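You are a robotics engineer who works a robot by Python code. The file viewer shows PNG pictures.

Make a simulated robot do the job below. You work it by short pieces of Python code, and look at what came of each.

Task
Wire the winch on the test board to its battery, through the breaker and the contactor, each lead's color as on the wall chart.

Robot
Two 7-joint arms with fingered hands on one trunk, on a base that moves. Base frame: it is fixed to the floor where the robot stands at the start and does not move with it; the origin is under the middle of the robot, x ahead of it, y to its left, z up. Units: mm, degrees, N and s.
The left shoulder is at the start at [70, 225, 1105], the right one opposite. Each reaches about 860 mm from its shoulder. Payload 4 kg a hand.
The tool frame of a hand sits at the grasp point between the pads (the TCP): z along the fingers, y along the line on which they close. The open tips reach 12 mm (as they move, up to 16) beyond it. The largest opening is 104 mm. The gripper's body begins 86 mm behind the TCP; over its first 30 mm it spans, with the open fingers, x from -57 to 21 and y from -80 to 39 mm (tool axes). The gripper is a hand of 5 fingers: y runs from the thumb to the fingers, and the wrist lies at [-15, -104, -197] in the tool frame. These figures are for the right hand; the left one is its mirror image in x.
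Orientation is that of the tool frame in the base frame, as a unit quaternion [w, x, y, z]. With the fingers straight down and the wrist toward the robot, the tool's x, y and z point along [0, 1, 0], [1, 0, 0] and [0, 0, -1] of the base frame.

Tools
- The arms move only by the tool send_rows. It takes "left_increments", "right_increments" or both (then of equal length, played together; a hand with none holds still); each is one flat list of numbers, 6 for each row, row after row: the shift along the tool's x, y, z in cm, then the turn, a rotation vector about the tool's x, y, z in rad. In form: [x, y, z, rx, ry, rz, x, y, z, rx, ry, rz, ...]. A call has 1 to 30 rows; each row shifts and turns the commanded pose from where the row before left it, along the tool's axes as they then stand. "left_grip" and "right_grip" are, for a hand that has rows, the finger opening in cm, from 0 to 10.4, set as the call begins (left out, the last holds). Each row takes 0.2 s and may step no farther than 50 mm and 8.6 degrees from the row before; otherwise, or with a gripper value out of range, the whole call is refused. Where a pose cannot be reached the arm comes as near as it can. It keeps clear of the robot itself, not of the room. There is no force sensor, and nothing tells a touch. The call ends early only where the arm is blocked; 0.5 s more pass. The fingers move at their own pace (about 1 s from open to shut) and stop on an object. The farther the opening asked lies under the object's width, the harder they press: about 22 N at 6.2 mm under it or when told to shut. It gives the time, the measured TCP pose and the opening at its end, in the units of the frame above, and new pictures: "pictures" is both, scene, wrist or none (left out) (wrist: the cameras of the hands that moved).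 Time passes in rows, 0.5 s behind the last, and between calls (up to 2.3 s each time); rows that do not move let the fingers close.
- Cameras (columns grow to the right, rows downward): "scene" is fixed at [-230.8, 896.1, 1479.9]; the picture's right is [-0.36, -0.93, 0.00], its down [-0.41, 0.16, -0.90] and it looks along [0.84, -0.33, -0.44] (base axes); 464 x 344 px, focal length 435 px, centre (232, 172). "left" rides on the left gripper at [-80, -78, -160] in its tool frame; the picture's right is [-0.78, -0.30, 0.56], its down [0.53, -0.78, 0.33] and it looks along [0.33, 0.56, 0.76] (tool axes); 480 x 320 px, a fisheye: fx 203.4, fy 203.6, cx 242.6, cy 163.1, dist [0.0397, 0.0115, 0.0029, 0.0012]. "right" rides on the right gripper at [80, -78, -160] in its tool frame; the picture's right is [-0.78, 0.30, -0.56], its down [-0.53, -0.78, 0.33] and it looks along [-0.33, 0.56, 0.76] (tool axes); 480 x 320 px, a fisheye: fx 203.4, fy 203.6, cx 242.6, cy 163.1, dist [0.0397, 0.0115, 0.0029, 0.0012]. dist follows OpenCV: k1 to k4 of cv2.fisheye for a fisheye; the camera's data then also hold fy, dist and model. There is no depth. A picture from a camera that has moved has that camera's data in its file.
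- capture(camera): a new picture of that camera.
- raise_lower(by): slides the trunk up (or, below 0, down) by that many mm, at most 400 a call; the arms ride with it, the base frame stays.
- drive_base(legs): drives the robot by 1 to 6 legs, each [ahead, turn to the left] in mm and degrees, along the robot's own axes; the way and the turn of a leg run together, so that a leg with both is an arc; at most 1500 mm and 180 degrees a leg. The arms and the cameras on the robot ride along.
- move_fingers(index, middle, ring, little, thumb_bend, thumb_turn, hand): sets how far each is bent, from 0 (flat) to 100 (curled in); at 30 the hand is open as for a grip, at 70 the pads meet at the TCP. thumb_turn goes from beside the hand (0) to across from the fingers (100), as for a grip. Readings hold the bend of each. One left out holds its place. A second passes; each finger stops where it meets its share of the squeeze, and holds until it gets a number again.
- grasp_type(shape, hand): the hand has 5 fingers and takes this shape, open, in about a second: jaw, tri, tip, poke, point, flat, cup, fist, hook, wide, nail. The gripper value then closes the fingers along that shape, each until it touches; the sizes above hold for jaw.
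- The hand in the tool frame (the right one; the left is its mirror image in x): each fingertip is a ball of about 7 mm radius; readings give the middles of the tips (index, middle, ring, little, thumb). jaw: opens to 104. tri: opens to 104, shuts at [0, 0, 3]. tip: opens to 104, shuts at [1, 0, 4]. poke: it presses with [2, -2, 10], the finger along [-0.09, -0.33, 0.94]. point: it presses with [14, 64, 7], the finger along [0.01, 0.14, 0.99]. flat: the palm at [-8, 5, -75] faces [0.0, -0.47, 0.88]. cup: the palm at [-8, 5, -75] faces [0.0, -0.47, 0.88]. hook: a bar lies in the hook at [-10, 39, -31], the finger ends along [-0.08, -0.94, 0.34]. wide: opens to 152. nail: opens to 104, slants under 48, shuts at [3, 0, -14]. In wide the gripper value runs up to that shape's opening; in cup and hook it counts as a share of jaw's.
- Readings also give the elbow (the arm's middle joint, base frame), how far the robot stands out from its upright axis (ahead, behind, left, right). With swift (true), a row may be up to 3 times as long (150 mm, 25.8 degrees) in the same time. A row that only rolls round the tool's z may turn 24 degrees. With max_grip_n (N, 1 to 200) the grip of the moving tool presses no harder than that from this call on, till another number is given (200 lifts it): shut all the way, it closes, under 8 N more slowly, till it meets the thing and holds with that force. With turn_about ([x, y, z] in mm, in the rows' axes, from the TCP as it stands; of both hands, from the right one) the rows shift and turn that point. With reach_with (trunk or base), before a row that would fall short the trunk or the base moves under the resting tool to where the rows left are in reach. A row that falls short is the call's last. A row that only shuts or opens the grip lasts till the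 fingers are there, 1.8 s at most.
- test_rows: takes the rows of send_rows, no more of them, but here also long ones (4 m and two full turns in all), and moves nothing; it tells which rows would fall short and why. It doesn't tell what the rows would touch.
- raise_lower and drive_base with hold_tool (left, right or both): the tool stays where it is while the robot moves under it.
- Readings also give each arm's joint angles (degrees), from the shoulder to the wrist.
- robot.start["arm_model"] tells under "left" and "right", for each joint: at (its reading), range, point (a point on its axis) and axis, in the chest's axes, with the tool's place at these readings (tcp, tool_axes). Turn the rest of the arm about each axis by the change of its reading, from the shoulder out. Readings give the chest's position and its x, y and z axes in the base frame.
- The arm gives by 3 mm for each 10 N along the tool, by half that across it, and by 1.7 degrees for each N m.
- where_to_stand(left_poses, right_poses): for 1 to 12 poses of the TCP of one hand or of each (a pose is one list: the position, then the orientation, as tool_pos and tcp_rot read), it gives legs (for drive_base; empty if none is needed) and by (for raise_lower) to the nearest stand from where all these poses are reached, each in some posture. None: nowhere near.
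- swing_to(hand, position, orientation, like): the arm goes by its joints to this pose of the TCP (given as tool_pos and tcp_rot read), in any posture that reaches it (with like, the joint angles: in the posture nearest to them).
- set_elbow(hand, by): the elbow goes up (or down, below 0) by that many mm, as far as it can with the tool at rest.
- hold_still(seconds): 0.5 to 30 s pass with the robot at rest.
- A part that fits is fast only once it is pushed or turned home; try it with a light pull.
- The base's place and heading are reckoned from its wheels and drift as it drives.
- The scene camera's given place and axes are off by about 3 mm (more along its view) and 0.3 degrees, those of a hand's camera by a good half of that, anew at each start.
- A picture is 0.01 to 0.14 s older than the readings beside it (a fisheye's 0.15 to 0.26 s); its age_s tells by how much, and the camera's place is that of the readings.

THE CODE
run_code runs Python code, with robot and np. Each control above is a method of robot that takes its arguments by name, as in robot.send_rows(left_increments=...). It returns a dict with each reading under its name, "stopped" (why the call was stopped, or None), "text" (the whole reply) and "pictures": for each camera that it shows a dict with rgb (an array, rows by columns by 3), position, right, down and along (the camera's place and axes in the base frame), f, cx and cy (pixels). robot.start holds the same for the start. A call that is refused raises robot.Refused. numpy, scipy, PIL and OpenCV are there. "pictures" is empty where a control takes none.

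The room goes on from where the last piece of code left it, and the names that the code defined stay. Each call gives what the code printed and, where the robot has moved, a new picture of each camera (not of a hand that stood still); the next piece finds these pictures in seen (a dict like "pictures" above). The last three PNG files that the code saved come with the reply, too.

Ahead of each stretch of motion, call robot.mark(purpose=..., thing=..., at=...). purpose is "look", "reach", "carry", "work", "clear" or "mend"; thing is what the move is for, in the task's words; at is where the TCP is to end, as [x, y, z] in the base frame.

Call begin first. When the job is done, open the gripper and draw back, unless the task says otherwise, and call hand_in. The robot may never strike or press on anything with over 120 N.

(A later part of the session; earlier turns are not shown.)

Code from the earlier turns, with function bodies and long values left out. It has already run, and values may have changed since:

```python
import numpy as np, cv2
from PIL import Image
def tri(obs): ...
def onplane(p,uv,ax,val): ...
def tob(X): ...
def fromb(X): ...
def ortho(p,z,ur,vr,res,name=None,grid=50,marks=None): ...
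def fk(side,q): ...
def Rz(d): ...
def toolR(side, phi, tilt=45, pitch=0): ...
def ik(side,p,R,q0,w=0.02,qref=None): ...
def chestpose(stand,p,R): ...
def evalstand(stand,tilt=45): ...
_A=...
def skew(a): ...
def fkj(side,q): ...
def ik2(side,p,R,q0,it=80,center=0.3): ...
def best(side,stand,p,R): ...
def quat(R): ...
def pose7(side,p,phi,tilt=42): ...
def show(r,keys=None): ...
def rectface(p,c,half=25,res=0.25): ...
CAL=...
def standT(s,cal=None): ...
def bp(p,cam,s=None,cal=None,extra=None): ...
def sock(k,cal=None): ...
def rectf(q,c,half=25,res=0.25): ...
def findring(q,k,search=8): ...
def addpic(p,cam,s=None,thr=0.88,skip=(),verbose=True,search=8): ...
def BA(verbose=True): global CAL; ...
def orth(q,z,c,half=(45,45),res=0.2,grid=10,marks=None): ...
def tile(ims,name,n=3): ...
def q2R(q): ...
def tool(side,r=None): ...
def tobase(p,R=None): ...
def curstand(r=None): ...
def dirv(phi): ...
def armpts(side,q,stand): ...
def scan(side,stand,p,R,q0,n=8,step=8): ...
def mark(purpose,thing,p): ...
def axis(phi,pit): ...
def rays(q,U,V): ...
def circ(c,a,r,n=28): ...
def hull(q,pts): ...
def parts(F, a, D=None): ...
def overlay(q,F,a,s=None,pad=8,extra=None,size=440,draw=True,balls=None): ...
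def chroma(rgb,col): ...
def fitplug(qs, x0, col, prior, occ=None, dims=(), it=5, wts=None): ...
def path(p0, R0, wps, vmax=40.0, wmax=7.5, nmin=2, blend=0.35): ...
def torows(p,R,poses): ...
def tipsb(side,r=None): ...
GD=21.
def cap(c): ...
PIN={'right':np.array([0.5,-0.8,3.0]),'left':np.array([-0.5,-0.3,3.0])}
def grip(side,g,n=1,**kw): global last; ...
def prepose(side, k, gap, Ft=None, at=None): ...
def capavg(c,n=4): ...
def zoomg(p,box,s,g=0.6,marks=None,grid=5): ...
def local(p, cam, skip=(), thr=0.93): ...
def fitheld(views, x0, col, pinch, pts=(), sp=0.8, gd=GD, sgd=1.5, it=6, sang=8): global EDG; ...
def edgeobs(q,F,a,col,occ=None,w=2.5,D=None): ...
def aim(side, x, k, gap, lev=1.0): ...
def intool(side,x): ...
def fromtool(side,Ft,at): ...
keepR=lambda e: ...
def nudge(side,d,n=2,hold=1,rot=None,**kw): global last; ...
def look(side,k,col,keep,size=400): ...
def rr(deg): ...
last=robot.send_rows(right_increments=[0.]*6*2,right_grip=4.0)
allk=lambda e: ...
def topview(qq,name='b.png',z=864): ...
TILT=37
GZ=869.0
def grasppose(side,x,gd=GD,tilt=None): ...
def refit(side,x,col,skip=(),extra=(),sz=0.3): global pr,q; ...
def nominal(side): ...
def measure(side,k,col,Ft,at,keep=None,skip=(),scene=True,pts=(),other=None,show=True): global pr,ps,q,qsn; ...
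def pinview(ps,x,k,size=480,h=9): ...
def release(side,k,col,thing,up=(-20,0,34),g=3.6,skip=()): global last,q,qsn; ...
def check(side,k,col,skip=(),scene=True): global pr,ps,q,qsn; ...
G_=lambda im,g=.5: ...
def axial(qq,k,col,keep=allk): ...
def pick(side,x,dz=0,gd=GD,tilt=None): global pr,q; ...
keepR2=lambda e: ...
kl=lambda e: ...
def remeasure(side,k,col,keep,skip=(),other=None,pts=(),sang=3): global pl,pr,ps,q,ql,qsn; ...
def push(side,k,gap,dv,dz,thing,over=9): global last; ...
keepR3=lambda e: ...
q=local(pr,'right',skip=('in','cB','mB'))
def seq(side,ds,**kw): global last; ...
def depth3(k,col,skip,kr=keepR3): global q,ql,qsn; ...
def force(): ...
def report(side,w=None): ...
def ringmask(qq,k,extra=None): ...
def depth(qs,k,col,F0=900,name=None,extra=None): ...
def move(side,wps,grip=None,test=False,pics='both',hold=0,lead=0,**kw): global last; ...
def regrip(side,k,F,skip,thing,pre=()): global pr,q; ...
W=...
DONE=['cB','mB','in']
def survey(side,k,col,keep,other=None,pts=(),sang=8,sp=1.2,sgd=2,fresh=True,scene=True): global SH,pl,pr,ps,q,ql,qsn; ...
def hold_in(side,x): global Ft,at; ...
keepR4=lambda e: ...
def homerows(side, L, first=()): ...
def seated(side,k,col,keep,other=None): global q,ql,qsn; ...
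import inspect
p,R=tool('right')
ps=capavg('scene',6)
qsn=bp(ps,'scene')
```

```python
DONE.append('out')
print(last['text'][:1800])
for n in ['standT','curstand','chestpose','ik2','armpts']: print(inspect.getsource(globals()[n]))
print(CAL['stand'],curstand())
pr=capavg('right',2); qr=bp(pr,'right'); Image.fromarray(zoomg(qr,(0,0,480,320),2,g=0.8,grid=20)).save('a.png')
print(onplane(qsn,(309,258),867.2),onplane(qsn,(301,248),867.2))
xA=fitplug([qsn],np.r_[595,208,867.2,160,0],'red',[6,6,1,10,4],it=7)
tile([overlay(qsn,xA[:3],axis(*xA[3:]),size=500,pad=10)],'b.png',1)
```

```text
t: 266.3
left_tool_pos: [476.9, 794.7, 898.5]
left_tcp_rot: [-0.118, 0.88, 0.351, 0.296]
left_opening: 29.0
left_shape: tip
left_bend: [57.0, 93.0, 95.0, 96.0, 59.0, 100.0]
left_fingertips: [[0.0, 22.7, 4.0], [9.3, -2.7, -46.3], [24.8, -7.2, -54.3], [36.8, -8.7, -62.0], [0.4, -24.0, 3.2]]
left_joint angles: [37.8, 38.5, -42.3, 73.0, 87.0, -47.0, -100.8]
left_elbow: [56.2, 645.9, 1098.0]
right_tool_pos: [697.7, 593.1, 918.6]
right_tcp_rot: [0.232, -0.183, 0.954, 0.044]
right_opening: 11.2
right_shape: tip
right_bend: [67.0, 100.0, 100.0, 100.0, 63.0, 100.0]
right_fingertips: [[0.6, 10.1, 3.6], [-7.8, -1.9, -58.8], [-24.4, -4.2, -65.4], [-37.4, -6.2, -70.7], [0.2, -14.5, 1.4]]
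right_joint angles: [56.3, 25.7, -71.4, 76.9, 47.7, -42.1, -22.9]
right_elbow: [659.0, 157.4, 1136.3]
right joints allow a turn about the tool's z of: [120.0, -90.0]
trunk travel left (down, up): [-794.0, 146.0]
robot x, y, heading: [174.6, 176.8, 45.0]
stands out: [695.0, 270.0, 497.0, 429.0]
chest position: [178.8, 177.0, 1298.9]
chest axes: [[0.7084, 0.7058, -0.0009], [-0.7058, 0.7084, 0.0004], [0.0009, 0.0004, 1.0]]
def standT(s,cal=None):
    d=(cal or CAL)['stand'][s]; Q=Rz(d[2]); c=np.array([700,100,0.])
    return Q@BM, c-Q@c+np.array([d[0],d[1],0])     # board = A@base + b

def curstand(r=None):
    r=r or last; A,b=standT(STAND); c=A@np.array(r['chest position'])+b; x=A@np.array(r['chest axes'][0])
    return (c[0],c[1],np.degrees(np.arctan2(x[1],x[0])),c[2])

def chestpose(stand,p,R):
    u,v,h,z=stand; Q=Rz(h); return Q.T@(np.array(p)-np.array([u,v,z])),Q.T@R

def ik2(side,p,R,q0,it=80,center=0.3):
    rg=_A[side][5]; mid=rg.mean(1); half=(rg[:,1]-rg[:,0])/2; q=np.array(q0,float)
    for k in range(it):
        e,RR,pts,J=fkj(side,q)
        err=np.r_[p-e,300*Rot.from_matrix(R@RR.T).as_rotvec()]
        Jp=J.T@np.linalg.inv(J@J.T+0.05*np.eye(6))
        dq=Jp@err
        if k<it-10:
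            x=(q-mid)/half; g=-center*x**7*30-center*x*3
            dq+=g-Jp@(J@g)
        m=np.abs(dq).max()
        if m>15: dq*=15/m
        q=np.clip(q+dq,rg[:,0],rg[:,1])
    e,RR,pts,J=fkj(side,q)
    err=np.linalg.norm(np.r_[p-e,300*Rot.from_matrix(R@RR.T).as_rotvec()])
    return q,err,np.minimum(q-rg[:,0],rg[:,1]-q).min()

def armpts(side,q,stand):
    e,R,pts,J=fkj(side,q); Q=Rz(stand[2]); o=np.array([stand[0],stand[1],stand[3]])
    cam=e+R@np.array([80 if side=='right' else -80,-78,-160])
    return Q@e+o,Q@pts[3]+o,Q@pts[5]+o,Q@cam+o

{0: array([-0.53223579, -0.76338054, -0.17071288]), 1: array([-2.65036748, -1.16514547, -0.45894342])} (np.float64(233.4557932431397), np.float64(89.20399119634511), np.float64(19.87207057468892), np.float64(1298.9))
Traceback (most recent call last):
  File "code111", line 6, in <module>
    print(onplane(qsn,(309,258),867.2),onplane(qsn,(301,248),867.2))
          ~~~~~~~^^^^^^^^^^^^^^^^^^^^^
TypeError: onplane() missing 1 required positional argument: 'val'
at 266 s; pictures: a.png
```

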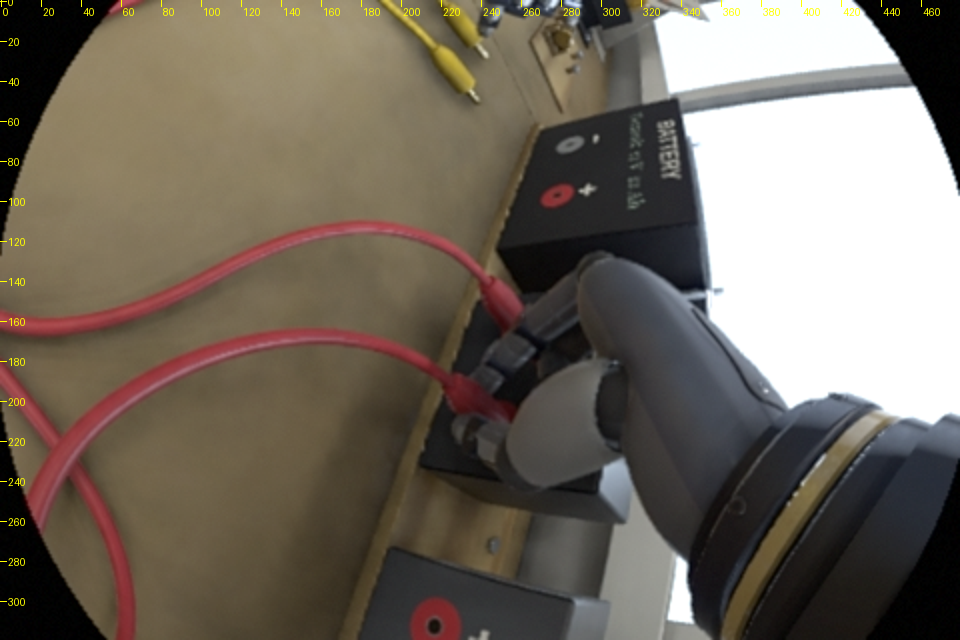

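```python
xA=fitplug([qsn],np.r_[595,208,867.2,160,0],'red',[6,6,1,10,4],it=7)
tile([overlay(qsn,xA[:3],axis(*xA[3:]),size=500,pad=10)],'b.png',1)
import time; t0=time.time()
for tilt in(37,25):
  pg,Rg=grasppose('left',xA,tilt=tilt)
  for st in [(232,88,20,1300),(232,88,45,1300),(232,88,45,1200),(232,-50,45,1300),(232,-50,45,1400),(232,-100,20,1300),(232,-100,20,1400),(232,-50,60,1350),(232,88,70,1350)]:
    m,qq=best('left',st,pg,Rg); e,el,wr,cam=armpts('left',qq,st); print(tilt,st,round(m,1),qq.round(),el.round(),wr.round())
print(time.time()-t0, _A['left'][5])
```

```text
fit [596.65 212.3  867.12 154.83   0.62   0.07] n [26] rms [0.07]
37 (232, 88, 20, 1300) 0.4 [  67.  -18. -114.   57.   67. -115.  115.] [ 525.  304. 1171.] [ 669.   63. 1038.]
37 (232, 88, 45, 1300) -215.5 [  42.  -23.  -92.   37.   11. -115.   84.] [ 365.  331. 1078.] [625. 226. 944.]
37 (232, 88, 45, 1200) -183.6 [  72.  -23. -109.   53.   61. -115.  101.] [ 424.  391. 1101.] [674. 240. 995.]
37 (232, -50, 45, 1300) -55.1 [  52.  -23.  -92.   42.   18. -111.   79.] [ 391.  218. 1116.] [ 663.  105. 1018.]
37 (232, -50, 45, 1400) -172.5 [ 38. -23. -70.  19. -15. -96.  75.] [ 358.  187. 1169.] [612. 176. 991.]
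37 (232, -100, 20, 1300) 6.3 [  17.  -17.  -19.   77.  -61. -108.   41.] [ 361.   79. 1006.] [ 669.   63. 1038.]
37 (232, -100, 20, 1400) 12.4 [  22.  -10.  -30.   57.  -43. -103.   62.] [ 372.  121. 1106.] [ 669.   63. 1038.]
37 (232, -50, 60, 1350) -256.9 [  39.  -23.  -90.   28.   -2. -103.   71.] [ 292.  209. 1119.] [555. 207. 953.]
37 (232, 88, 70, 1350) -411.6 [   7.  -23.  -83.   27.  -43. -108.   63.] [ 196.  217. 1057.] [421. 179. 845.]
25 (232, 88, 20, 1300) 3.4 [  68.  -11. -111.   73.   62. -112.  128.] [ 525.  346. 1172.] [ 635.   79. 1057.]
25 (232, 88, 45, 1300) -136.8 [  42.  -23.  -91.   50.   11. -115.   92.] [ 366.  331. 1079.] [620. 173. 995.]
25 (232, 88, 45, 1200) -123.4 [  72.  -23. -105.   64.   56. -115.  110.] [ 425.  391. 1106.] [ 649.  191. 1029.]
25 (232, -50, 45, 1300) 5.2 [  55.  -18.  -95.   61.   25. -109.   92.] [ 386.  252. 1123.] [ 635.   79. 1057.]
25 (232, -50, 45, 1400) -28.9 [ 40. -23. -85.  36.   2. -93.  85.] [ 362.  189. 1174.] [ 630.   98. 1046.]
25 (232, -100, 20, 1300) 9.8 [  13.  -13.  -21.   89.  -53. -105.   45.] [332.  88. 992.] [ 635.   79. 1057.]
25 (232, -100, 20, 1400) 17.1 [ 15.  -6. -29.  72. -40. -98.  64.] [ 331.  131. 1088.] [ 635.   79. 1057.]
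25 (232, -50, 60, 1350) -174.5 [ 39. -23. -88.  37.  -1. -96.  77.] [ 293.  211. 1120.] [573. 178. 990.]
25 (232, 88, 70, 1350) -333.8 [   8.  -23.  -85.   38.  -37. -102.   69.] [ 198.  221. 1057.] [456. 169. 892.]
1.2622053623199463 [[ -66.  170.]
 [ -23.  147.]
 [-147.  147.]
 [   2.  144.]
 [-164.  164.]
 [-115.  115.]
 [-172.  172.]]
at 266 s; pictures: b.png
```

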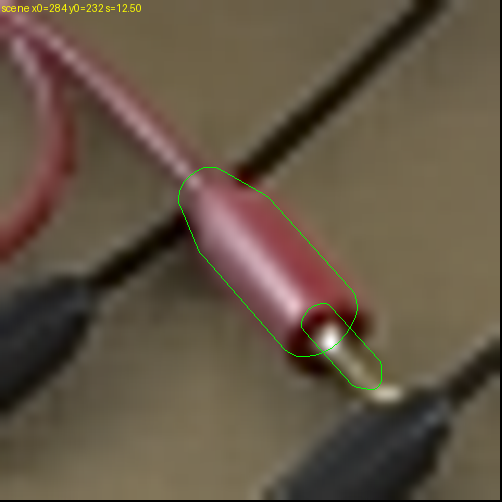

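```python
def ins(side,k):
    F_,a_=nominal(side); return prepose(side,k,-20,F_,a_)
jobs={'A1':('left',)+grasppose('left',xA),'A1t30':('left',)+grasppose('left',xA,tilt=30),
 'Lc+':('left',)+ins('left','c+'),'LcA':('left',)+ins('left','cA'),'Lc-':('left',)+ins('left','c-'),'RmA':('right',)+ins('right','mA'),
 'B1':('left',)+grasppose('left',np.r_[655,395,867,110,0]),'Lb+':('left',)+ins('left','bat+'),'Lb-':('left',)+ins('left','bat-'),
 'k1':('left',)+grasppose('left',np.r_[633,278,867,90,0]),'k2':('left',)+grasppose('left',np.r_[567,260,867,90,0])}
print(' '*26,' '.join(f'{k:>6}' for k in jobs))
for st in [(232,88,0,1300),(232,88,0,1380),(232,88,-10,1300),(232,88,-10,1380),(232,88,-20,1300),(232,88,-20,1380),(232,0,0,1300),(232,0,0,1380),(232,0,-10,1340),(232,40,-10,1340),(232,-50,10,1340)]:
    print(f'{str(st):26}',' '.join(f'{best(s,st,p,R)[0]:6.0f}' for s,p,R in jobs.values()))
```

```text
A1  A1t30    Lc+    LcA    Lc-    RmA     B1    Lb+    Lb-     k1     k2
(232, 88, 0, 1300)              7      7     51     38     44     61     19     62     47     23     24
(232, 88, 0, 1380)              1      4     46     32     40     46     25     48     25     29     28
(232, 88, -10, 1300)            9      8     56     51     58     48     17     71     57     23     20
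(232, 88, -10, 1380)            4      5     61     47     54     26     23     58     40     27     27
(232, 88, -20, 1300)           14     15     47     52     49     24     14     63     62     19     15
(232, 88, -20, 1380)           16     17     58     61     60    -22     20     64     47     25     25
(232, 0, 0, 1300)               8      8     61     49     55     66     20     45     -5     24     17
(232, 0, 0, 1380)               7      9     55     45     51     58     30     21    -35     33     30
(232, 0, -10, 1340)             6      7     60     62     60     53     23     48     -3     25     20
(232, 40, -10, 1340)            7      5     60     56     61     48     20     57     34     25     22
(232, -50, 10, 1340)            7      9     48     38     44     63     32    -25    -67     34     27
at 266 s; pictures: none, as the robot has not moved
```

```python
p,R=tool('right'); tgt=p+[-35,4,62]
mark('clear','red lead plug in breaker OUT',tgt)
rows=torows(p,R,[(p+np.array(d,float),R) for d in([3,0,0],[3,0,0],[2,0,1],[-1,0,6],[-8,1,20],[-20,2,42],[-30,3,57],[-35,4,62])])
last=robot.send_rows(right_increments=rows,right_grip=3.3,pictures='none'); report('right')
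qr=local(capavg('right',3),'right',skip=tuple(DONE)); ql=local(capavg('left',3),'left',skip=tuple(DONE)); qsn=bp(capavg('scene',4),'scene')
ims=depth([qr,qsn,ql],'out','red',F0=903)+depth([qr,qsn,ql],'in','red',F0=903)
tile(ims,'b.png',3)
y2=refit('left',np.r_[785.5,530.7,867.2,18.6,0],'yellow')
y1=fitplug([q],np.r_[805,474,867.2,17,0],'yellow',[5,5,.3,5,1],it=7)
print(y1,y2)
```

```text
right t 268.4 stop None p [839.8 249.4 979.1] open 32.3 q [ 58.  29. -69.  91.  45. -53. -15.] elbow [ 667. -146. 1148.] chest z 1298.6
 tips tool [ 0.2 23.1  3.9] [ -0.5 -25.1   3.2] board [842.7 272.3 975.4] [840.3 224.2 976.6]
 push (u,v) from trunk lean ~N [-0. -0.]
right ['bat-', 'bat+', 'c+'] shift [ 0.08  1.45 -1.15] [-0.09  0.03 -0.02] rms 0.01
left ['c+', 'c-', 'cA'] shift [0.23 0.29 0.49] [0.01 0.06 0.03] rms 0.02
F [905.  243.5 912.8] yaw,pitch [-0.1 -0.1] tip [925.  243.5 912.8] +- [0.7 0.4 0.6] gd 25.0 off [0.  0.4 0.1] bias [0.26] n [50] res [0.3]
F [905.7 242.9 913. ] yaw,pitch [ 0. -0.] tip [925.7 243.  913. ] +- [1.8 0.6 0.6] gd 25.7 off [ 0.  -0.2  0.3] bias [0.06] n [24] res [0.14]
F [901.8 243.  913.5] yaw,pitch [-0.1  0.5] tip [921.8 243.  913.7] +- [1.3 0.6 0.7] gd 21.8 off [-0.  -0.1  0.5] bias [-0.05] n [33] res [0.53]
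F [905.7 303.5 913. ] yaw,pitch [0.2 0.1] tip [925.7 303.6 913.1] +- [0.7 0.5 0.6] gd 25.7 off [-0.   0.3  0.2] bias [0.19] n [49] res [0.28]
F [903.8 302.6 913.4] yaw,pitch [ 0.1 -0.1] tip [923.8 302.6 913.3] +- [1.9 0.8 0.8] gd 23.8 off [ 0.  -0.5  0.7] bias [0.02] n [25] res [0.18]
F [903.4 303.  913.1] yaw,pitch [ 0.  -0.1] tip [923.4 303.  913. ] +- [1.3 0.6 0.5] gd 23.4 off [ 0.  -0.1  0.4] bias [0.03] n [27] res [0.17]
fit [783.64 531.42 867.17  17.8   -2.94   0.03] n [68] rms [0.09]
fit [804.   475.71 867.16  17.11  -1.58  -0.38] n [81] rms [0.15]
[803.99780002 475.70602677 867.15676653  17.10689403  -1.57684626] [783.64081087 531.41717587 867.16569732  17.80201152  -2.94489665]
at 268 s; pictures: scene, right, b.png, a.png
```

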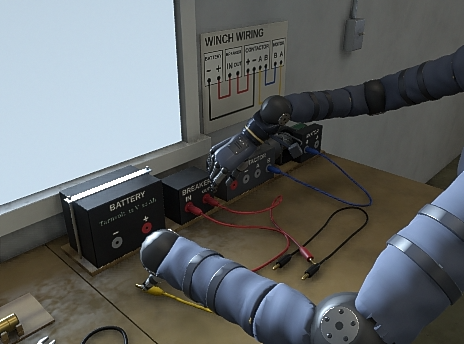

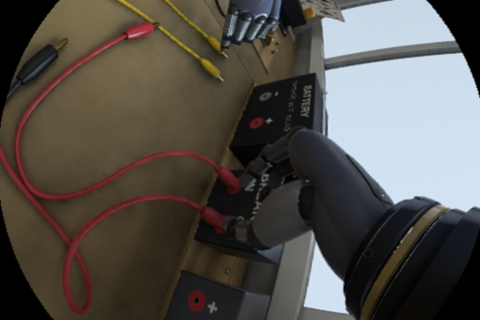

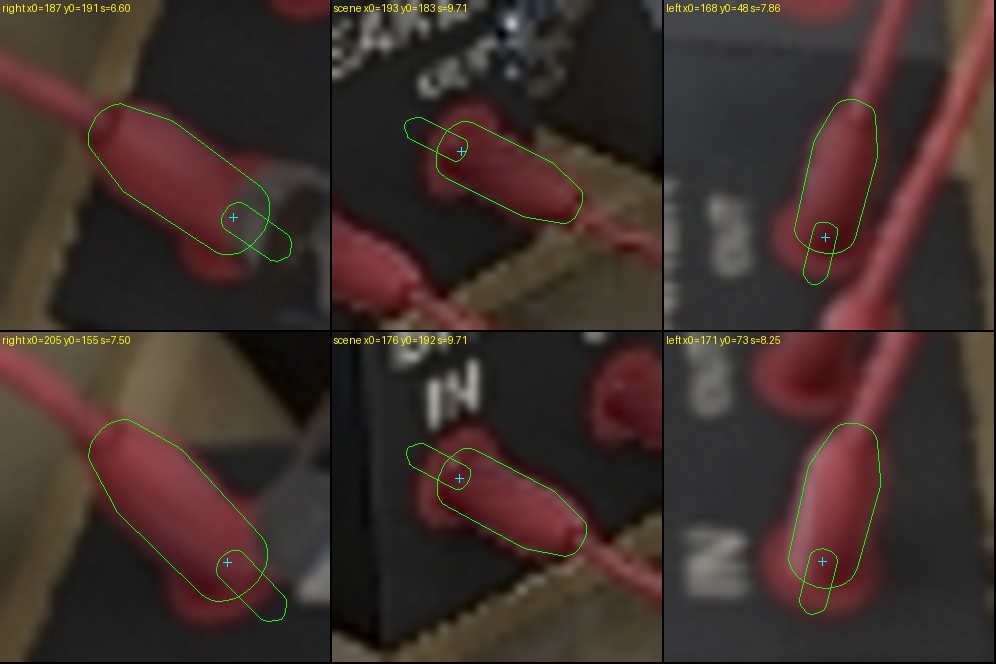

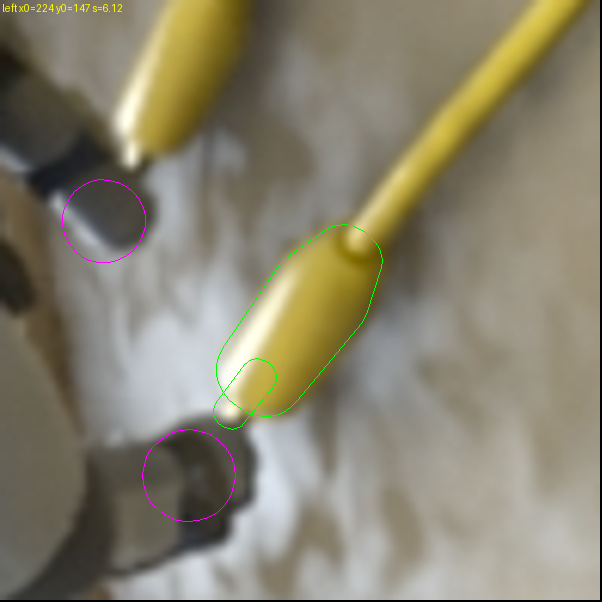

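```python
print(tool('left')[0],grasppose('left',y2)[0],PIN,GD,GZ,TILT)
mark('reach','yellow lead plug',grasppose('left',y2)[0])
pick('left',y2)
```

```text
[764.12957276 522.95316956 898.9       ] [762.49095619 523.99570779 871.69681404] {'right': array([ 0.5, -0.6,  3. ]), 'left': array([-0.5, -0.6,  3. ])} 21.0 869.0 37
left t 269.7 stop None p [762.6 525.2 872. ] open 29.0 q [  36.   36.  -42.   68.   89.  -46. -107.] elbow [ 324.  557. 1087.] chest z 1298.7
 err [0.15 1.2  0.3 ] [-0.25 -0.33  0.39]
 tips tool [ 0.  22.7  4. ] [  0.4 -24.    3.2] board [772.  504.4 869. ] [757.3 548.7 869.6]
 push (u,v) from trunk lean ~N [0. 0.]
left t 271.2 stop None p [762.  524.7 872. ] open 10.1 q [  36.   36.  -42.   68.   89.  -46. -107.] elbow [ 324.  557. 1087.] chest z 1298.6
 tips tool [-1.1 11.4  4.8] [  1.3 -13.6   2.5] board [767.5 514.5 867.6] [760.2 538.4 870.7]
 push (u,v) from trunk lean ~N [1. 2.]
at 271 s; pictures: scene, left, a.png
```

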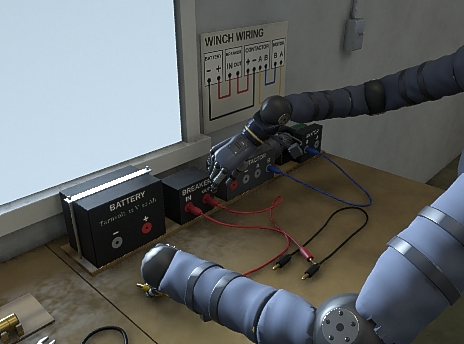

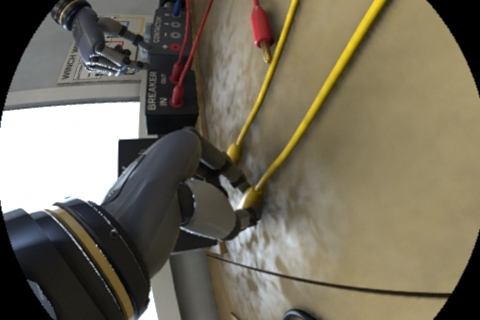

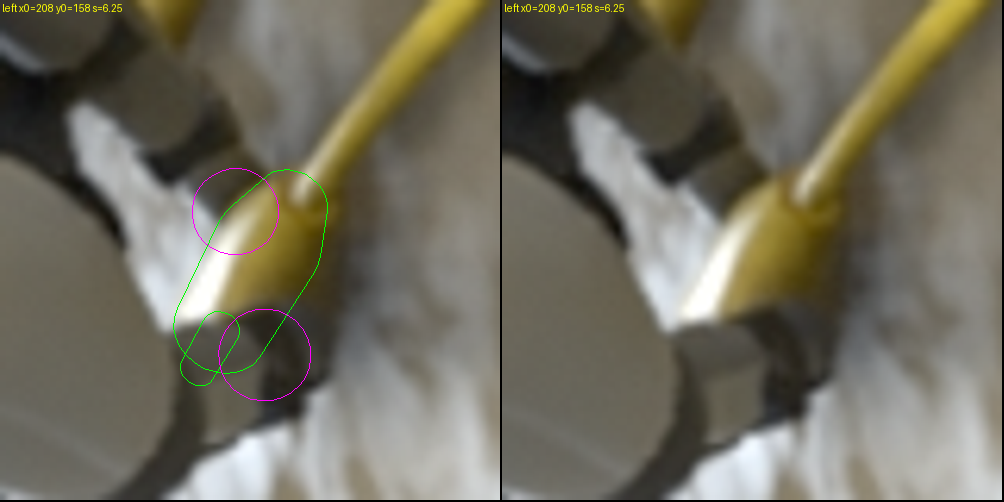

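```python
def move2(wl,wr,gl=None,gr=None,test=False,pics='none',leadl=0,leadr=0,hold=0,kl={},kr={},**kw):
    global last
    P={}
    for s,w,ld,k in(('left',wl,leadl,kl),('right',wr,leadr,kr)):
        p,R=tool(s); P[s]=(p,R,[(p,R)]*ld+path(p,R,w,**k))
    n=max(len(v[2]) for v in P.values())+hold
    a={s+'_increments':torows(p,R,ps_+[ps_[-1]]*(n-len(ps_))) for s,(p,R,ps_) in P.items()}
    if test:
        r=robot.test_rows(**a); print(n,'rows;',r['text'][:600]); return r['text'].count('every row')>=1 and 'short' not in r['text']
    if gl is not None: a['left_grip']=gl
    if gr is not None: a['right_grip']=gr
    last=robot.send_rows(pictures=pics,**a,**kw); report('left',wl[-1]); report('right',wr[-1]); return last
pl_,Rl=tool('left'); pr_,Rr=tool('right'); pg,Rg=grasppose('right',y1)
wl=[(pl_+[-3,4,30],Rl),(np.array([722,622,950.]),Rl)]
wr=[(np.array([795,420,965.]),toolR('right',13,35)),(pg+[0,0,27],Rg)]
ok=move2(wl,wr,test=True,leadr=1,kl=dict(vmax=28)); print(ok)
```

```text
10 rows; every row is in reach
left fingertips at the last pose, as now bent (base frame): [[407.0, 859.0, 947.0], [377.0, 852.0, 998.0], [381.0, 860.0, 1014.0], [385.0, 864.0, 1025.0], [391.0, 878.0, 949.0]]
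right fingertips at the last pose, as now bent (base frame): [[502.0, 772.0, 896.0], [503.0, 736.0, 942.0], [511.0, 739.0, 958.0], [515.0, 742.0, 971.0], [534.0, 736.0, 897.0]]
True
at 271 s; pictures: scene
```

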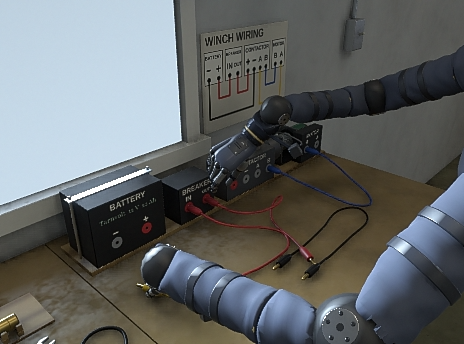

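```python
mark('reach','yellow lead second plug',pg)
move2(wl,wr,leadr=1,kl=dict(vmax=28),hold=1)
ql=bp(capavg('left',2),'left')
y1=refit('right',y1,'yellow')
Image.fromarray(zoomg(ql,(0,0,480,320),2,g=0.9,grid=20)).save('b.png')
```

```text
left t 273.8 stop None p [723.3 621.9 949.1] open 10.4 q [  39.   47.  -34.   70.   97.  -58. -111.] elbow [ 291.  596. 1129.] chest z 1298.4
 err [ 1.35 -0.11 -0.9 ] [ 0.11 -0.01  0.03]
 tips tool [-1.1 11.4  4.8] [  0.7 -13.3   3.2] board [728.8 611.7 944.7] [721.6 635.3 946.9]
 push (u,v) from trunk lean ~N [ 1. -1.]
right t 273.8 stop None p [781.7 469.1 898.6] open 32.3 q [ 61.  -6. -84.  49.  49. -28. -35.] elbow [ 623.   50. 1142.] chest z 1298.4
 err [-0.72 -0.62 -0.1 ] [ 0.05 -0.14  0.17]
 tips tool [ 0.2 23.1  3.9] [ -0.5 -25.1   3.2] board [776.9 491.8 895.4] [791.4 445.8 896.3]
 push (u,v) from trunk lean ~N [ 1. -1.]
fit [811.42 472.43 867.2   13.45   0.4   -0.12] n [102] rms [0.12]
at 274 s; pictures: scene, right, left, a.png, b.png
```

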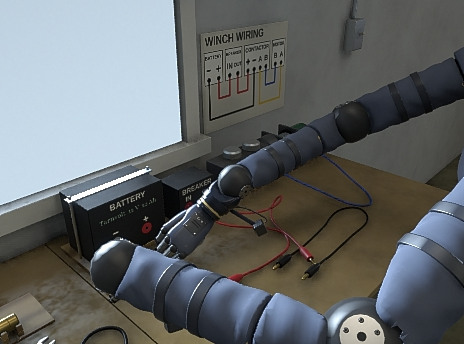

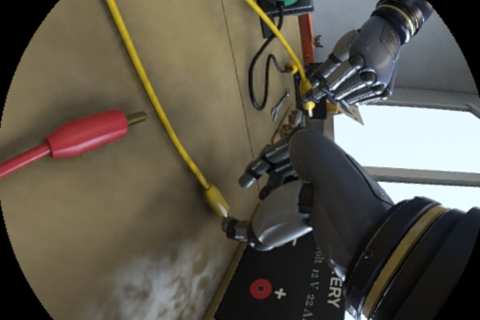

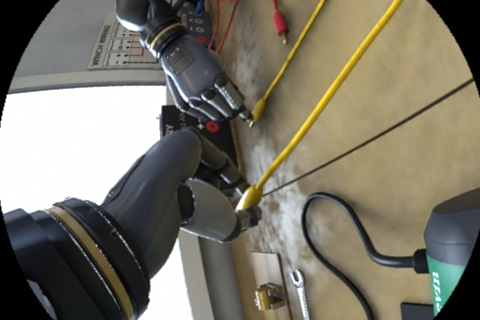

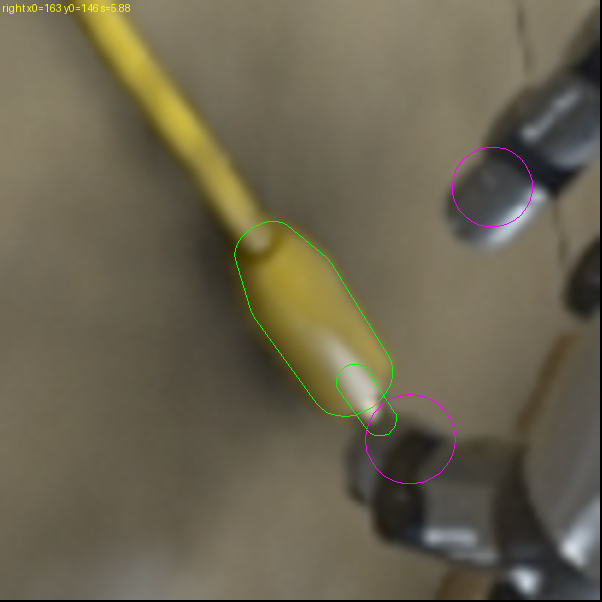

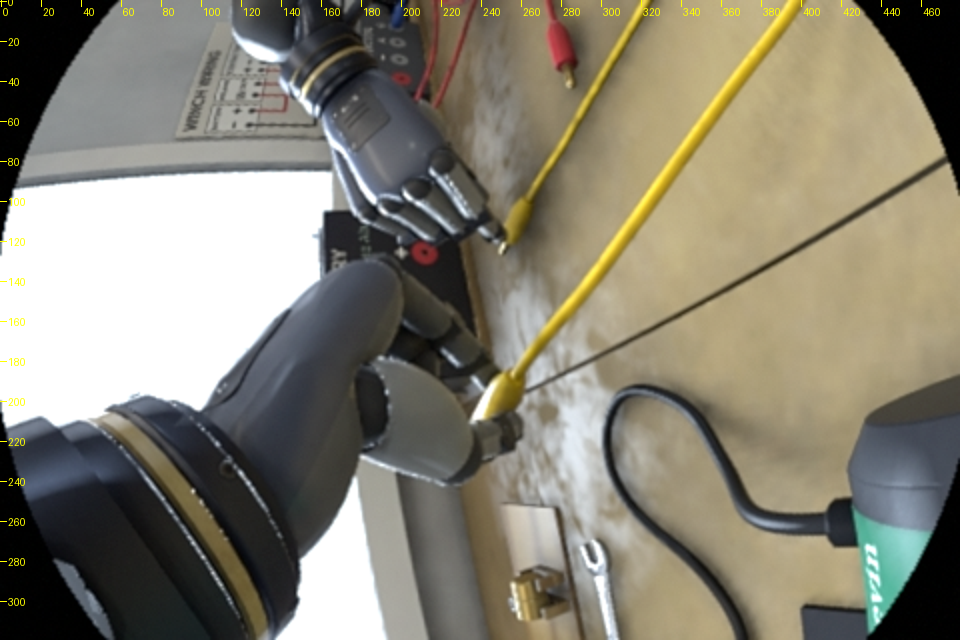

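```python
yy=fitplug([q,ql],y1,'yellow',[5,5,.5,5,1],it=5)
pg,Rg=grasppose('right',y1); print(move('right',[(pg,Rg)],test=True))
pick('right',y1)
```

```text
fit [810.92 472.61 866.78  14.25  -0.67  -0.11  -0.36] n [100, 73] rms [0.17, 0.48]
2 rows; every row is in reach
True
right t 275.4 stop None p [791.9 468.  873.2] open 32.3 q [ 58.  -9. -84.  42.  45. -25. -32.] elbow [ 609.   63. 1131.] chest z 1298.4
 err [2.42 0.24 1.5 ] [-0.03  0.09 -0.08]
 tips tool [ 0.2 23.1  3.9] [ -0.5 -25.1   3.2] board [788.7 491.  870. ] [800.  444.2 870.9]
 push (u,v) from trunk lean ~N [ 1. -2.]
right t 277.2 stop None p [791.1 468.9 872. ] open 9.2 q [ 58.  -9. -84.  42.  45. -25. -32.] elbow [ 609.   63. 1131.] chest z 1298.4
 tips tool [ 1.  12.3  3.9] [ -0.6 -12.3   3.5] board [789.7 481.2 868.3] [796.4 457.5 869.6]
 push (u,v) from trunk lean ~N [ 0. -1.]
at 277 s; pictures: scene, right, a.png
```

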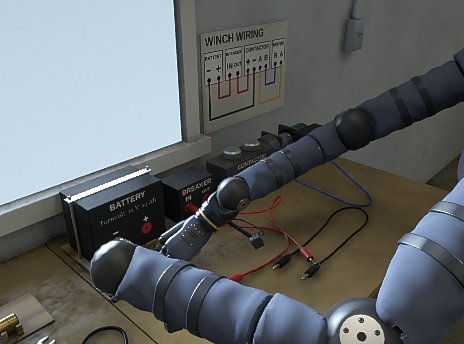

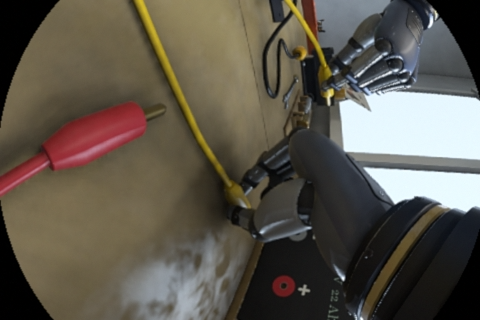

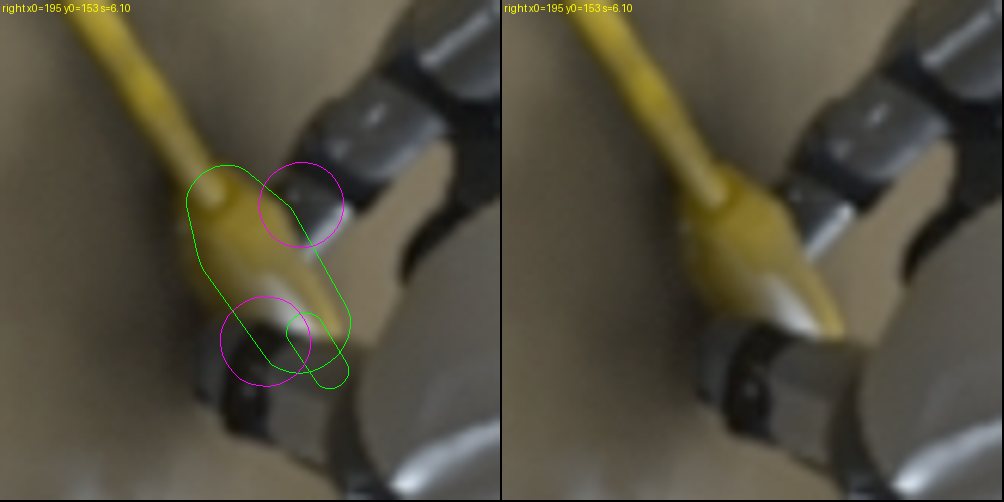

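```python
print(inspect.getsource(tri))
print(tri([qr,qsn],[(82,313),(281,195)]) if True else '')
for (L,Rr_,t) in [((630,520,1210),(720,290,1210),66),((660,540,1200),(740,320,1200),66)]:
    pl_,Rl=tool('left'); pr_,Rr=tool('right')
    wl=[(pl_+[-30,-15,120],toolR('left',19,54)),(np.array(L,float),toolR('left',22,t))]
    wr=[(pr_+[-25,-8,70],toolR('right',15,46)),(np.array([735,400,1080.]),toolR('right',18,60)),(np.array(Rr_,float),toolR('right',22,t))]
    move2(wl,wr,test=True,leadl=2)
    st=curstand()
    for s,w in(('left',wl),('right',wr)):
        qq=np.array(last[s+'_joint angles'])
        for p,R in w:
            qq,e,m=ik2(s,*chestpose(st,p,R),qq); print(s,qq.round(),round(e,1),round(m),[a.round() for a in armpts(s,qq,st)[1:]])
```

```text
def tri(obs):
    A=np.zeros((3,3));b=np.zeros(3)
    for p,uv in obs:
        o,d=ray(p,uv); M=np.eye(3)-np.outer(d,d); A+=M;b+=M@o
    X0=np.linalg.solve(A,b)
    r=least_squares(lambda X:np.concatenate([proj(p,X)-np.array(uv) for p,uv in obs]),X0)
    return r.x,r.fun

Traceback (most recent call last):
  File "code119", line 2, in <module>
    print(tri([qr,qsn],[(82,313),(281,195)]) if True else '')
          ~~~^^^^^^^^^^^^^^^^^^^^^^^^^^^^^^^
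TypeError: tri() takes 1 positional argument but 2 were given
at 277 s; pictures: none, as the robot has not moved
```

```python
print(tri([(qr,(82,313)),(qsn,(281,195))]))
for (L,Rr_,t) in [((630,520,1210),(720,290,1210),66),((660,540,1200),(740,320,1200),66)]:
    pl_,Rl=tool('left'); pr_,Rr=tool('right')
    wl=[(pl_+[-30,-15,120],toolR('left',19,54)),(np.array(L,float),toolR('left',22,t))]
    wr=[(pr_+[-25,-8,70],toolR('right',15,46)),(np.array([735,400,1080.]),toolR('right',18,60)),(np.array(Rr_,float),toolR('right',22,t))]
    move2(wl,wr,test=True,leadl=2)
    st=curstand()
    for s,w in(('left',wl),('right',wr)):
        qq=np.array(last[s+'_joint angles'])
        for p,R in w:
            qq,e,m=ik2(s,*chestpose(st,p,R),qq); print(s,qq.round(),round(e,1),round(m),[a.round() for a in armpts(s,qq,st)[1:]])
```

```text
(array([768.89942212, 107.92093729, 921.3489997 ]), array([-0.64322049,  0.1527135 , -2.17780883, -0.56058805]))
12 rows; every row is in reach
left fingertips at the last pose, as now bent (base frame): [[368.0, 728.0, 1209.0], [321.0, 698.0, 1243.0], [319.0, 700.0, 1261.0], [320.0, 701.0, 1274.0], [349.0, 745.0, 1210.0]]
right fingertips at the last pose, as now bent (base frame): [[528.0, 572.0, 1207.0], [506.0, 525.0, 1239.0], [509.0, 522.0, 1257.0], [509.0, 522.0, 1269.0], [545.0, 555.0, 1208.0]]
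left [  23.   56.  -15.   97.   94.  -51. -105.] 0.0 47 [array([ 216.,  610., 1133.]), array([ 517.,  657., 1197.]), array([ 501.,  623., 1098.])]
left [  7.  78.   0. 130.  81. -32. -70.] 0.0 14 [array([ 139.,  637., 1233.]), array([ 430.,  552., 1304.]), array([ 435.,  525., 1202.])]
right [ 55.  -2. -76.  67.  20. -39. -21.] 0.0 21 [array([ 620.,   20., 1112.]), array([ 666.,  326., 1090.]), array([621., 341., 996.])]
right [ 56.  11. -71. 102.  11. -56. -21.] 0.0 34 [array([ 648.,  -50., 1119.]), array([ 612.,  250., 1192.]), array([ 589.,  271., 1091.])]
right [ 66.  30. -64. 128.  28. -64. -24.] 0.0 16 [array([ 682., -147., 1186.]), array([ 598.,  128., 1304.]), array([ 584.,  151., 1202.])]
12 rows; every row is in reach
left fingertips at the last pose, as now bent (base frame): [[386.0, 758.0, 1199.0], [340.0, 729.0, 1233.0], [338.0, 731.0, 1251.0], [339.0, 732.0, 1264.0], [368.0, 775.0, 1200.0]]
right fingertips at the last pose, as now bent (base frame): [[533.0, 608.0, 1197.0], [512.0, 561.0, 1229.0], [514.0, 558.0, 1247.0], [514.0, 558.0, 1260.0], [551.0, 591.0, 1198.0]]
left [  23.   56.  -15.   97.   94.  -51. -105.] 0.0 47 [array([ 216.,  610., 1133.]), array([ 517.,  657., 1197.]), array([ 501.,  623., 1098.])]
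left [ 21.  72. -12. 122.  82. -36. -77.] 0.0 22 [array([ 168.,  636., 1207.]), array([ 460.,  572., 1294.]), array([ 465.,  545., 1192.])]
right [ 55.  -2. -76.  67.  20. -39. -21.] 0.0 21 [array([ 620.,   20., 1112.]), array([ 666.,  326., 1090.]), array([621., 341., 996.])]
right [ 56.  11. -71. 102.  11. -56. -21.] 0.0 34 [array([ 648.,  -50., 1119.]), array([ 612.,  250., 1192.]), array([ 589.,  271., 1091.])]
right [ 66.  26. -65. 120.  26. -61. -26.] 0.0 24 [array([ 683., -124., 1180.]), array([ 618.,  158., 1294.]), array([ 604.,  181., 1192.])]
at 277 s; pictures: scene
```

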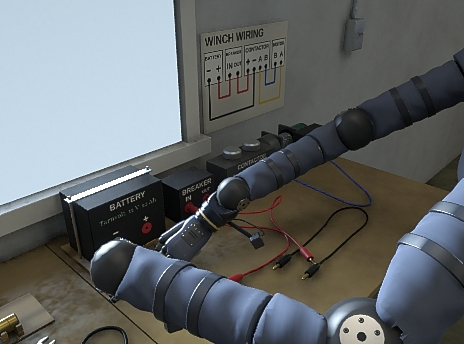

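```python
pl_,Rl=tool('left'); pr_,Rr=tool('right'); t=66
wl=[(pl_+[-35,-15,120],toolR('left',19,55)),(np.array([650,545,1205.]),toolR('left',22,t))]
wr=[(pr_+[-22,-4,70],toolR('right',15,47)),(np.array([738,430,1090.]),toolR('right',18,61)),(np.array([735,320,1205.]),toolR('right',22,t))]
if move2(wl,wr,test=True,leadl=2,kl=dict(vmax=30)):
    mark('carry','yellow lead',wr[-1][0]); move2(wl,wr,leadl=2,kl=dict(vmax=30))
```

```text
14 rows; every row is in reach
left fingertips at the last pose, as now bent (base frame): [[375.0, 759.0, 1204.0], [329.0, 729.0, 1238.0], [327.0, 731.0, 1256.0], [328.0, 732.0, 1269.0], [357.0, 776.0, 1205.0]]
right fingertips at the last pose, as now bent (base frame): [[529.0, 606.0, 1202.0], [507.0, 559.0, 1234.0], [510.0, 556.0, 1252.0], [510.0, 556.0, 1265.0], [546.0, 589.0, 1203.0]]
left t 280.4 stop None p [ 650.8  542.8 1206.3] open 11.6 q [ 22.  80. -17. 124.  87. -29. -78.] elbow [ 153.  641. 1250.] chest z 1302.0
 err [ 0.77 -2.24  1.3 ] [ 0.23 -0.16 -0.22]
 tips tool [-2.  12.2  3.6] [ -0.1 -13.7   2.5] board [ 657.6  532.4 1203. ] [ 647.8  556.3 1205.2]
 push (u,v) from trunk lean ~N [ 1. -1.]
right t 280.4 stop None p [ 733.   318.3 1205.7] open 9.2 q [ 73.  28. -73. 122.  26. -58. -17.] elbow [ 692. -134. 1222.] chest z 1302.0
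 err [-2.05 -1.67  0.7 ] [ 0.26 -0.07 -0.05]
 tips tool [ 1.  12.3  3.9] [ -0.6 -12.3   3.5] board [ 731.3  330.9 1203.3] [ 740.7  308.2 1204.8]
 push (u,v) from trunk lean ~N [ 1. -1.]
at 280 s; pictures: scene, right, left
```

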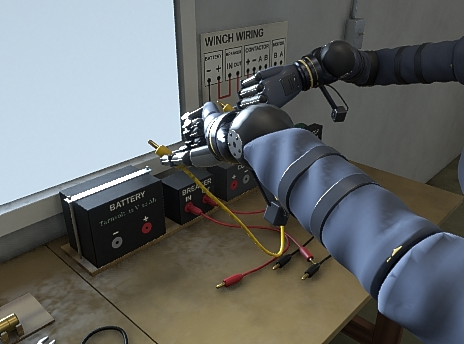

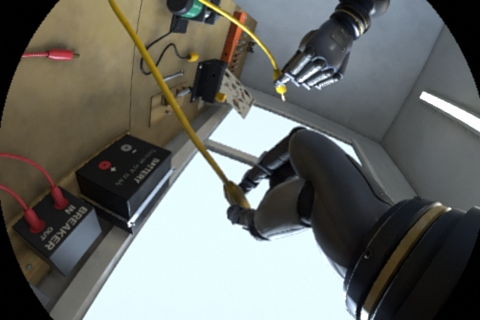

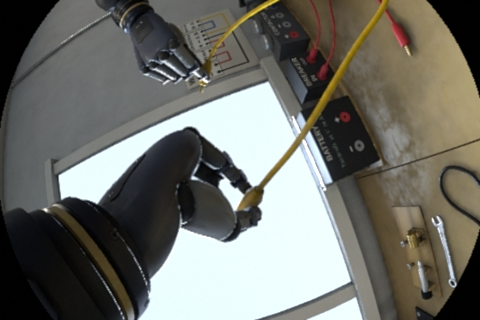

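```python
for st in [(232,88,-10,1300),(232,88,-14,1300),(232,88,-18,1300),(232,88,-18,1360)]:
    print(st)
    qq=np.array([40,30,-40,70,80,-50,-90.])
    for nm,(p,R) in [('cA',ins('left','cA')),('mid',(np.array([720,170,1000.]),toolR('left',80,30))),('mid2',(np.array([650,190,950.]),toolR('left',125,33))),('A1',grasppose('left',xA)),('A1t30',grasppose('left',xA,tilt=30))]:
        qq,e,m=ik2('left',*chestpose(st,p,R),qq); print('  ',nm,qq.round(),round(e,1),round(m),[a.round() for a in armpts('left',qq,st)[1:]])
    m,qq=best('left',st,*grasppose('left',xA)); print('   best',round(m),qq.round())
    m,qq=best('right',st,*ins('right','mA')); print('   mA',round(m),qq.round())
```

```text
(232, 88, -10, 1300)
   cA [ 43.  24. -54.  82.  44. -44. -46.] 0.0 47 [array([ 576.,  376., 1082.]), array([ 774.,  137., 1087.]), array([ 720.,  109., 1002.])]
   mid [   9.   -8.  -24.  121.  -42. -100.   -6.] 0.0 15 [array([400., 234., 981.]), array([ 602.,  104., 1178.]), array([ 617.,   37., 1099.])]
   mid2 [   5.  -20.  -20.  107.  -72. -111.   24.] 0.0 3 [array([362., 170., 996.]), array([ 619.,   52., 1124.]), array([ 675.,   19., 1041.])]
   A1 [   7.  -23.   -5.   90.  -75. -115.   50.] 26.7 0 [array([ 375.,  159., 1002.]), array([ 672.,   75., 1032.]), array([734.,  78., 947.])]
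   A1t30 [   4.  -23.   -8.   96.  -70. -115.   53.] 5.3 0 [array([356., 161., 999.]), array([ 650.,   75., 1049.]), array([720.,  72., 970.])]
   best 9 [  76.   17. -120.   90.   86. -106.  142.]
   mA 48 [ 63.  36. -76.  50. -57.  48.  57.]
(232, 88, -14, 1300)
   cA [ 40.  29. -52.  86.  43. -44. -43.] 0.0 52 [array([ 585.,  383., 1083.]), array([ 774.,  137., 1087.]), array([ 720.,  109., 1002.])]
   mid [   7.   -7.  -20.  125.  -43. -100.   -7.] 0.0 15 [array([399., 227., 978.]), array([ 602.,  104., 1178.]), array([ 617.,   37., 1099.])]
   mid2 [   3.  -20.  -16.  111.  -73. -111.   23.] 0.0 3 [array([361., 166., 993.]), array([ 619.,   52., 1124.]), array([ 675.,   19., 1041.])]
   A1 [   6.  -23.   -1.   94.  -75. -115.   48.] 21.6 0 [array([ 374.,  151., 1000.]), array([ 672.,   72., 1034.]), array([734.,  74., 949.])]
   A1t30 [   3.  -23.   -4.  100.  -71. -115.   52.] 1.1 0 [array([355., 155., 998.]), array([ 650.,   73., 1050.]), array([719.,  70., 970.])]
   best 9 [  75.   22. -119.   94.   86. -106.  144.]
   mA 41 [  73.   28. -102.   43.  -30.   44.   47.]
(232, 88, -18, 1300)
   cA [ 37.  34. -50.  90.  41. -44. -40.] 0.0 54 [array([ 594.,  389., 1085.]), array([ 774.,  137., 1087.]), array([ 720.,  109., 1002.])]
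   mid [   5.   -7.  -16.  128.  -43. -100.   -8.] 0.0 15 [array([398., 222., 976.]), array([ 602.,  104., 1178.]), array([ 617.,   37., 1099.])]
   mid2 [   2.  -20.  -13.  114.  -74. -110.   22.] 0.0 3 [array([360., 162., 991.]), array([ 619.,   52., 1124.]), array([ 675.,   19., 1041.])]
   A1 [   5.  -23.    3.   97.  -75. -115.   47.] 16.7 0 [array([372., 144., 999.]), array([ 672.,   70., 1036.]), array([733.,  72., 950.])]
   A1t30 [   1.  -23.   -1.  103.  -71. -115.   51.] 0.0 0 [array([354., 151., 996.]), array([ 650.,   73., 1050.]), array([719.,  69., 970.])]
   best 9 [  74.   28. -118.   97.   85. -106.  147.]
   mA 31 [  73.   19. -101.   33.  -30.   49.   45.]
(232, 88, -18, 1360)
   cA [ 34.  31. -51.  82.  41. -36. -44.] 0.0 54 [array([ 580.,  376., 1126.]), array([ 774.,  137., 1087.]), array([ 720.,  109., 1002.])]
   mid [ -0.  -1. -18. 122. -40. -93.   3.] 0.0 22 [array([ 382.,  264., 1030.]), array([ 602.,  104., 1178.]), array([ 617.,   37., 1099.])]
   mid2 [  -1.  -16.  -13.  107.  -67. -107.   33.] 0.0 7 [array([ 350.,  185., 1044.]), array([ 619.,   52., 1124.]), array([ 675.,   19., 1041.])]
   A1 [   4.  -21.    3.   87.  -67. -113.   58.] 0.0 2 [array([ 374.,  157., 1053.]), array([ 669.,   63., 1038.]), array([729.,  65., 951.])]
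   A1t30 [   0.  -19.   -1.   94.  -63. -111.   62.] 0.0 4 [array([ 355.,  171., 1048.]), array([ 650.,   73., 1050.]), array([719.,  69., 970.])]
   best 7 [  61.   27. -109.   87.   73. -108.  142.]
   mA -7 [ 63.   9. -70.  13. -56.  57.  37.]
at 280 s; pictures: none, as the robot has not moved
```

```python
c=np.array(curstand()[:2]+(0,)); mark('carry','yellow lead',c+Rz(-35)@(tool('right')[0]-c))
last=robot.drive_base(legs=[[0,-35]]); print(last['stopped'],last['robot x, y, heading'])
CAL['stand'][2]=CAL['stand'][1].copy(); STAND=2
report('left'); report('right'); print(curstand())
pl=capavg('left',3); pr=capavg('right',3)
addpic(pl,'left',skip=tuple(DONE),search=14); addpic(pr,'right',skip=tuple(DONE),search=14)
```

```text
None [178.7, 173.1, 9.0]
left t 283.1 stop None p [ 838.6  207.5 1206.7] open 10.9 q [ 22.  80. -17. 123.  88. -29. -78.] elbow [ 492.  583. 1250.] chest z 1300.9
 tips tool [-0.6 12.   3.3] [ -0.1 -13.7   2.5] board [ 838.2  195.1 1204.8] [ 844.2  220.1 1205.6]
 push (u,v) from trunk lean ~N [-0.  4.]
right t 283.1 stop None p [ 773.2  -23.1 1206.5] open 9.2 q [ 73.  28. -73. 122.  26. -58. -17.] elbow [ 470. -362. 1217.] chest z 1300.9
 tips tool [ 1.  12.3  3.9] [ -0.6 -12.3   3.5] board [ 779.3  -12.  1204.1] [ 773.5  -35.9 1205.6]
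 push (u,v) from trunk lean ~N [-0.  4.]
(np.float64(233.12343176824947), np.float64(88.25555255836753), np.float64(-16.25072808027274), np.float64(1300.9))
left c+(-2.9,0.2;0.98) c-(-3.4,0.0;0.98) cA(-3.6,-0.0;0.98) mA(-7.5,-1.1;0.91)
right bat+(-7.8,2.9;0.95) c+(-3.7,0.5;0.99) c-(-3.6,0.1;0.97) cA(-3.3,-0.3;0.97) mA(-4.8,-2.7;0.99)
at 284 s; pictures: scene, right, left
```

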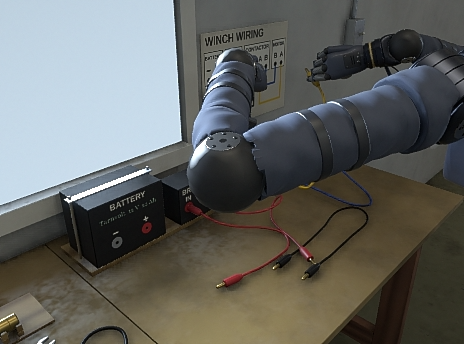

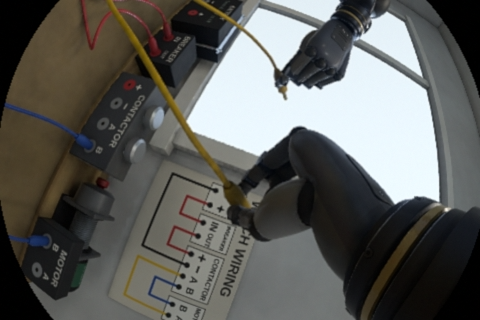

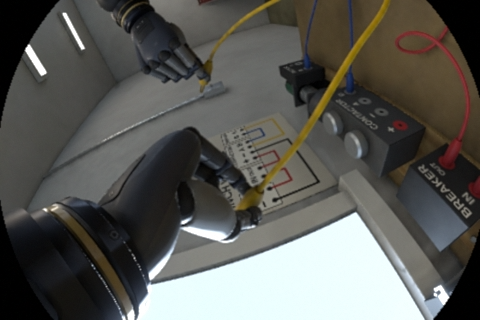

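```python
BA(); print(curstand())
HF={s:nominal(s) for s in('left','right')}
pL,RL=prepose('left','cA',22,*HF['left']); pR,RR=prepose('right','mA',22,*HF['right']); print(pL,pR)
wl=[(np.array([752,75,1150.]),toolR('left',-6,62)),(np.array([795,42,1030.]),toolR('left',-2,50)),(pL,RL)]
wr=[(np.array([742,-228,1150.]),toolR('right',-6,62)),(np.array([795,-264,1030.]),toolR('right',0,50)),(pR,RR)]
ok=move2(wl,wr,test=True,kl=dict(vmax=33),kr=dict(vmax=36)); print(ok)
st=curstand()
for s,w in(('left',wl),('right',wr)):
    qq=np.array(last[s+'_joint angles'])
    for p,R in w:
        qq,e,m=ik2(s,*chestpose(st,p,R),qq); print(s,qq.round(),round(e,1),round(m),[a.round() for a in armpts(s,qq,st)[1:]])
```

```text
{'scene': [-0.39, 0.15, 2.17, 0.22, 0.0, -0.26], 'left': [-0.23, 0.16, 0.33, -0.02, -0.23, 0.08], 'right': [-3.0, 2.13, -0.14, -0.06, 0.01, -0.22]}
{0: [-0.46, -0.65, -0.1], 1: [-2.8, -1.06, -0.39], 2: [-3.11, 0.67, -0.04]}
[ 513.8  433.5  303.1  243.   138.    88.    38.1  -12.  -206.7 -267.1] 913.23
rms px [0.02, 0.05, 0.07, 0.05, 0.13, 0.12, 0.04, 0.08, 0.04, 0.01, 0.08, 0.05, 0.05, 0.06, 0.06, 0.03]
(np.float64(232.7515374890051), np.float64(86.72793808965085), np.float64(-15.835772495674101), np.float64(1300.9))
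[838.27310355  36.21500446 917.66326114] [ 838.27310355 -265.26742147  917.66326114]
15 rows; every row is in reach
left fingertips at the last pose, as now bent (base frame): [[756.0, 372.0, 914.0], [724.0, 372.0, 971.0], [731.0, 379.0, 987.0], [738.0, 382.0, 997.0], [745.0, 396.0, 916.0]]
right fingertips at the last pose, as now bent (base frame): [[872.0, 120.0, 913.0], [851.0, 96.0, 969.0], [861.0, 98.0, 984.0], [867.0, 100.0, 995.0], [881.0, 98.0, 915.0]]
True
left [ 38.  51. -43. 140.  26. -61. -28.] 0.0 4 [array([ 569.,  482., 1136.]), array([ 597.,  196., 1256.]), array([ 582.,  171., 1154.])]
left [ 37.  43. -53. 121.  23. -53. -25.] 0.0 23 [array([ 575.,  444., 1106.]), array([ 657.,  151., 1168.]), array([ 624.,  126., 1072.])]
left [ 39.  37. -59.  97.  35. -43. -28.] 0.0 47 [array([ 587.,  411., 1096.]), array([ 732.,  137., 1087.]), array([ 678.,  109., 1002.])]
right [ 64.  65. -67. 117.  82. -26. -74.] 0.0 27 [array([ 296., -469., 1240.]), array([ 565., -314., 1256.]), array([ 556., -287., 1154.])]
right [  43.   45.  -42.   88.   96.  -50. -108.] 0.0 56 [array([ 348., -413., 1134.]), array([ 654., -368., 1168.]), array([ 621., -342., 1072.])]
right [  46.   26.  -37.   58.   85.  -63. -114.] 0.0 49 [array([ 423., -338., 1103.]), array([ 732., -366., 1087.]), array([ 678., -338., 1002.])]
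at 284 s; pictures: scene
```

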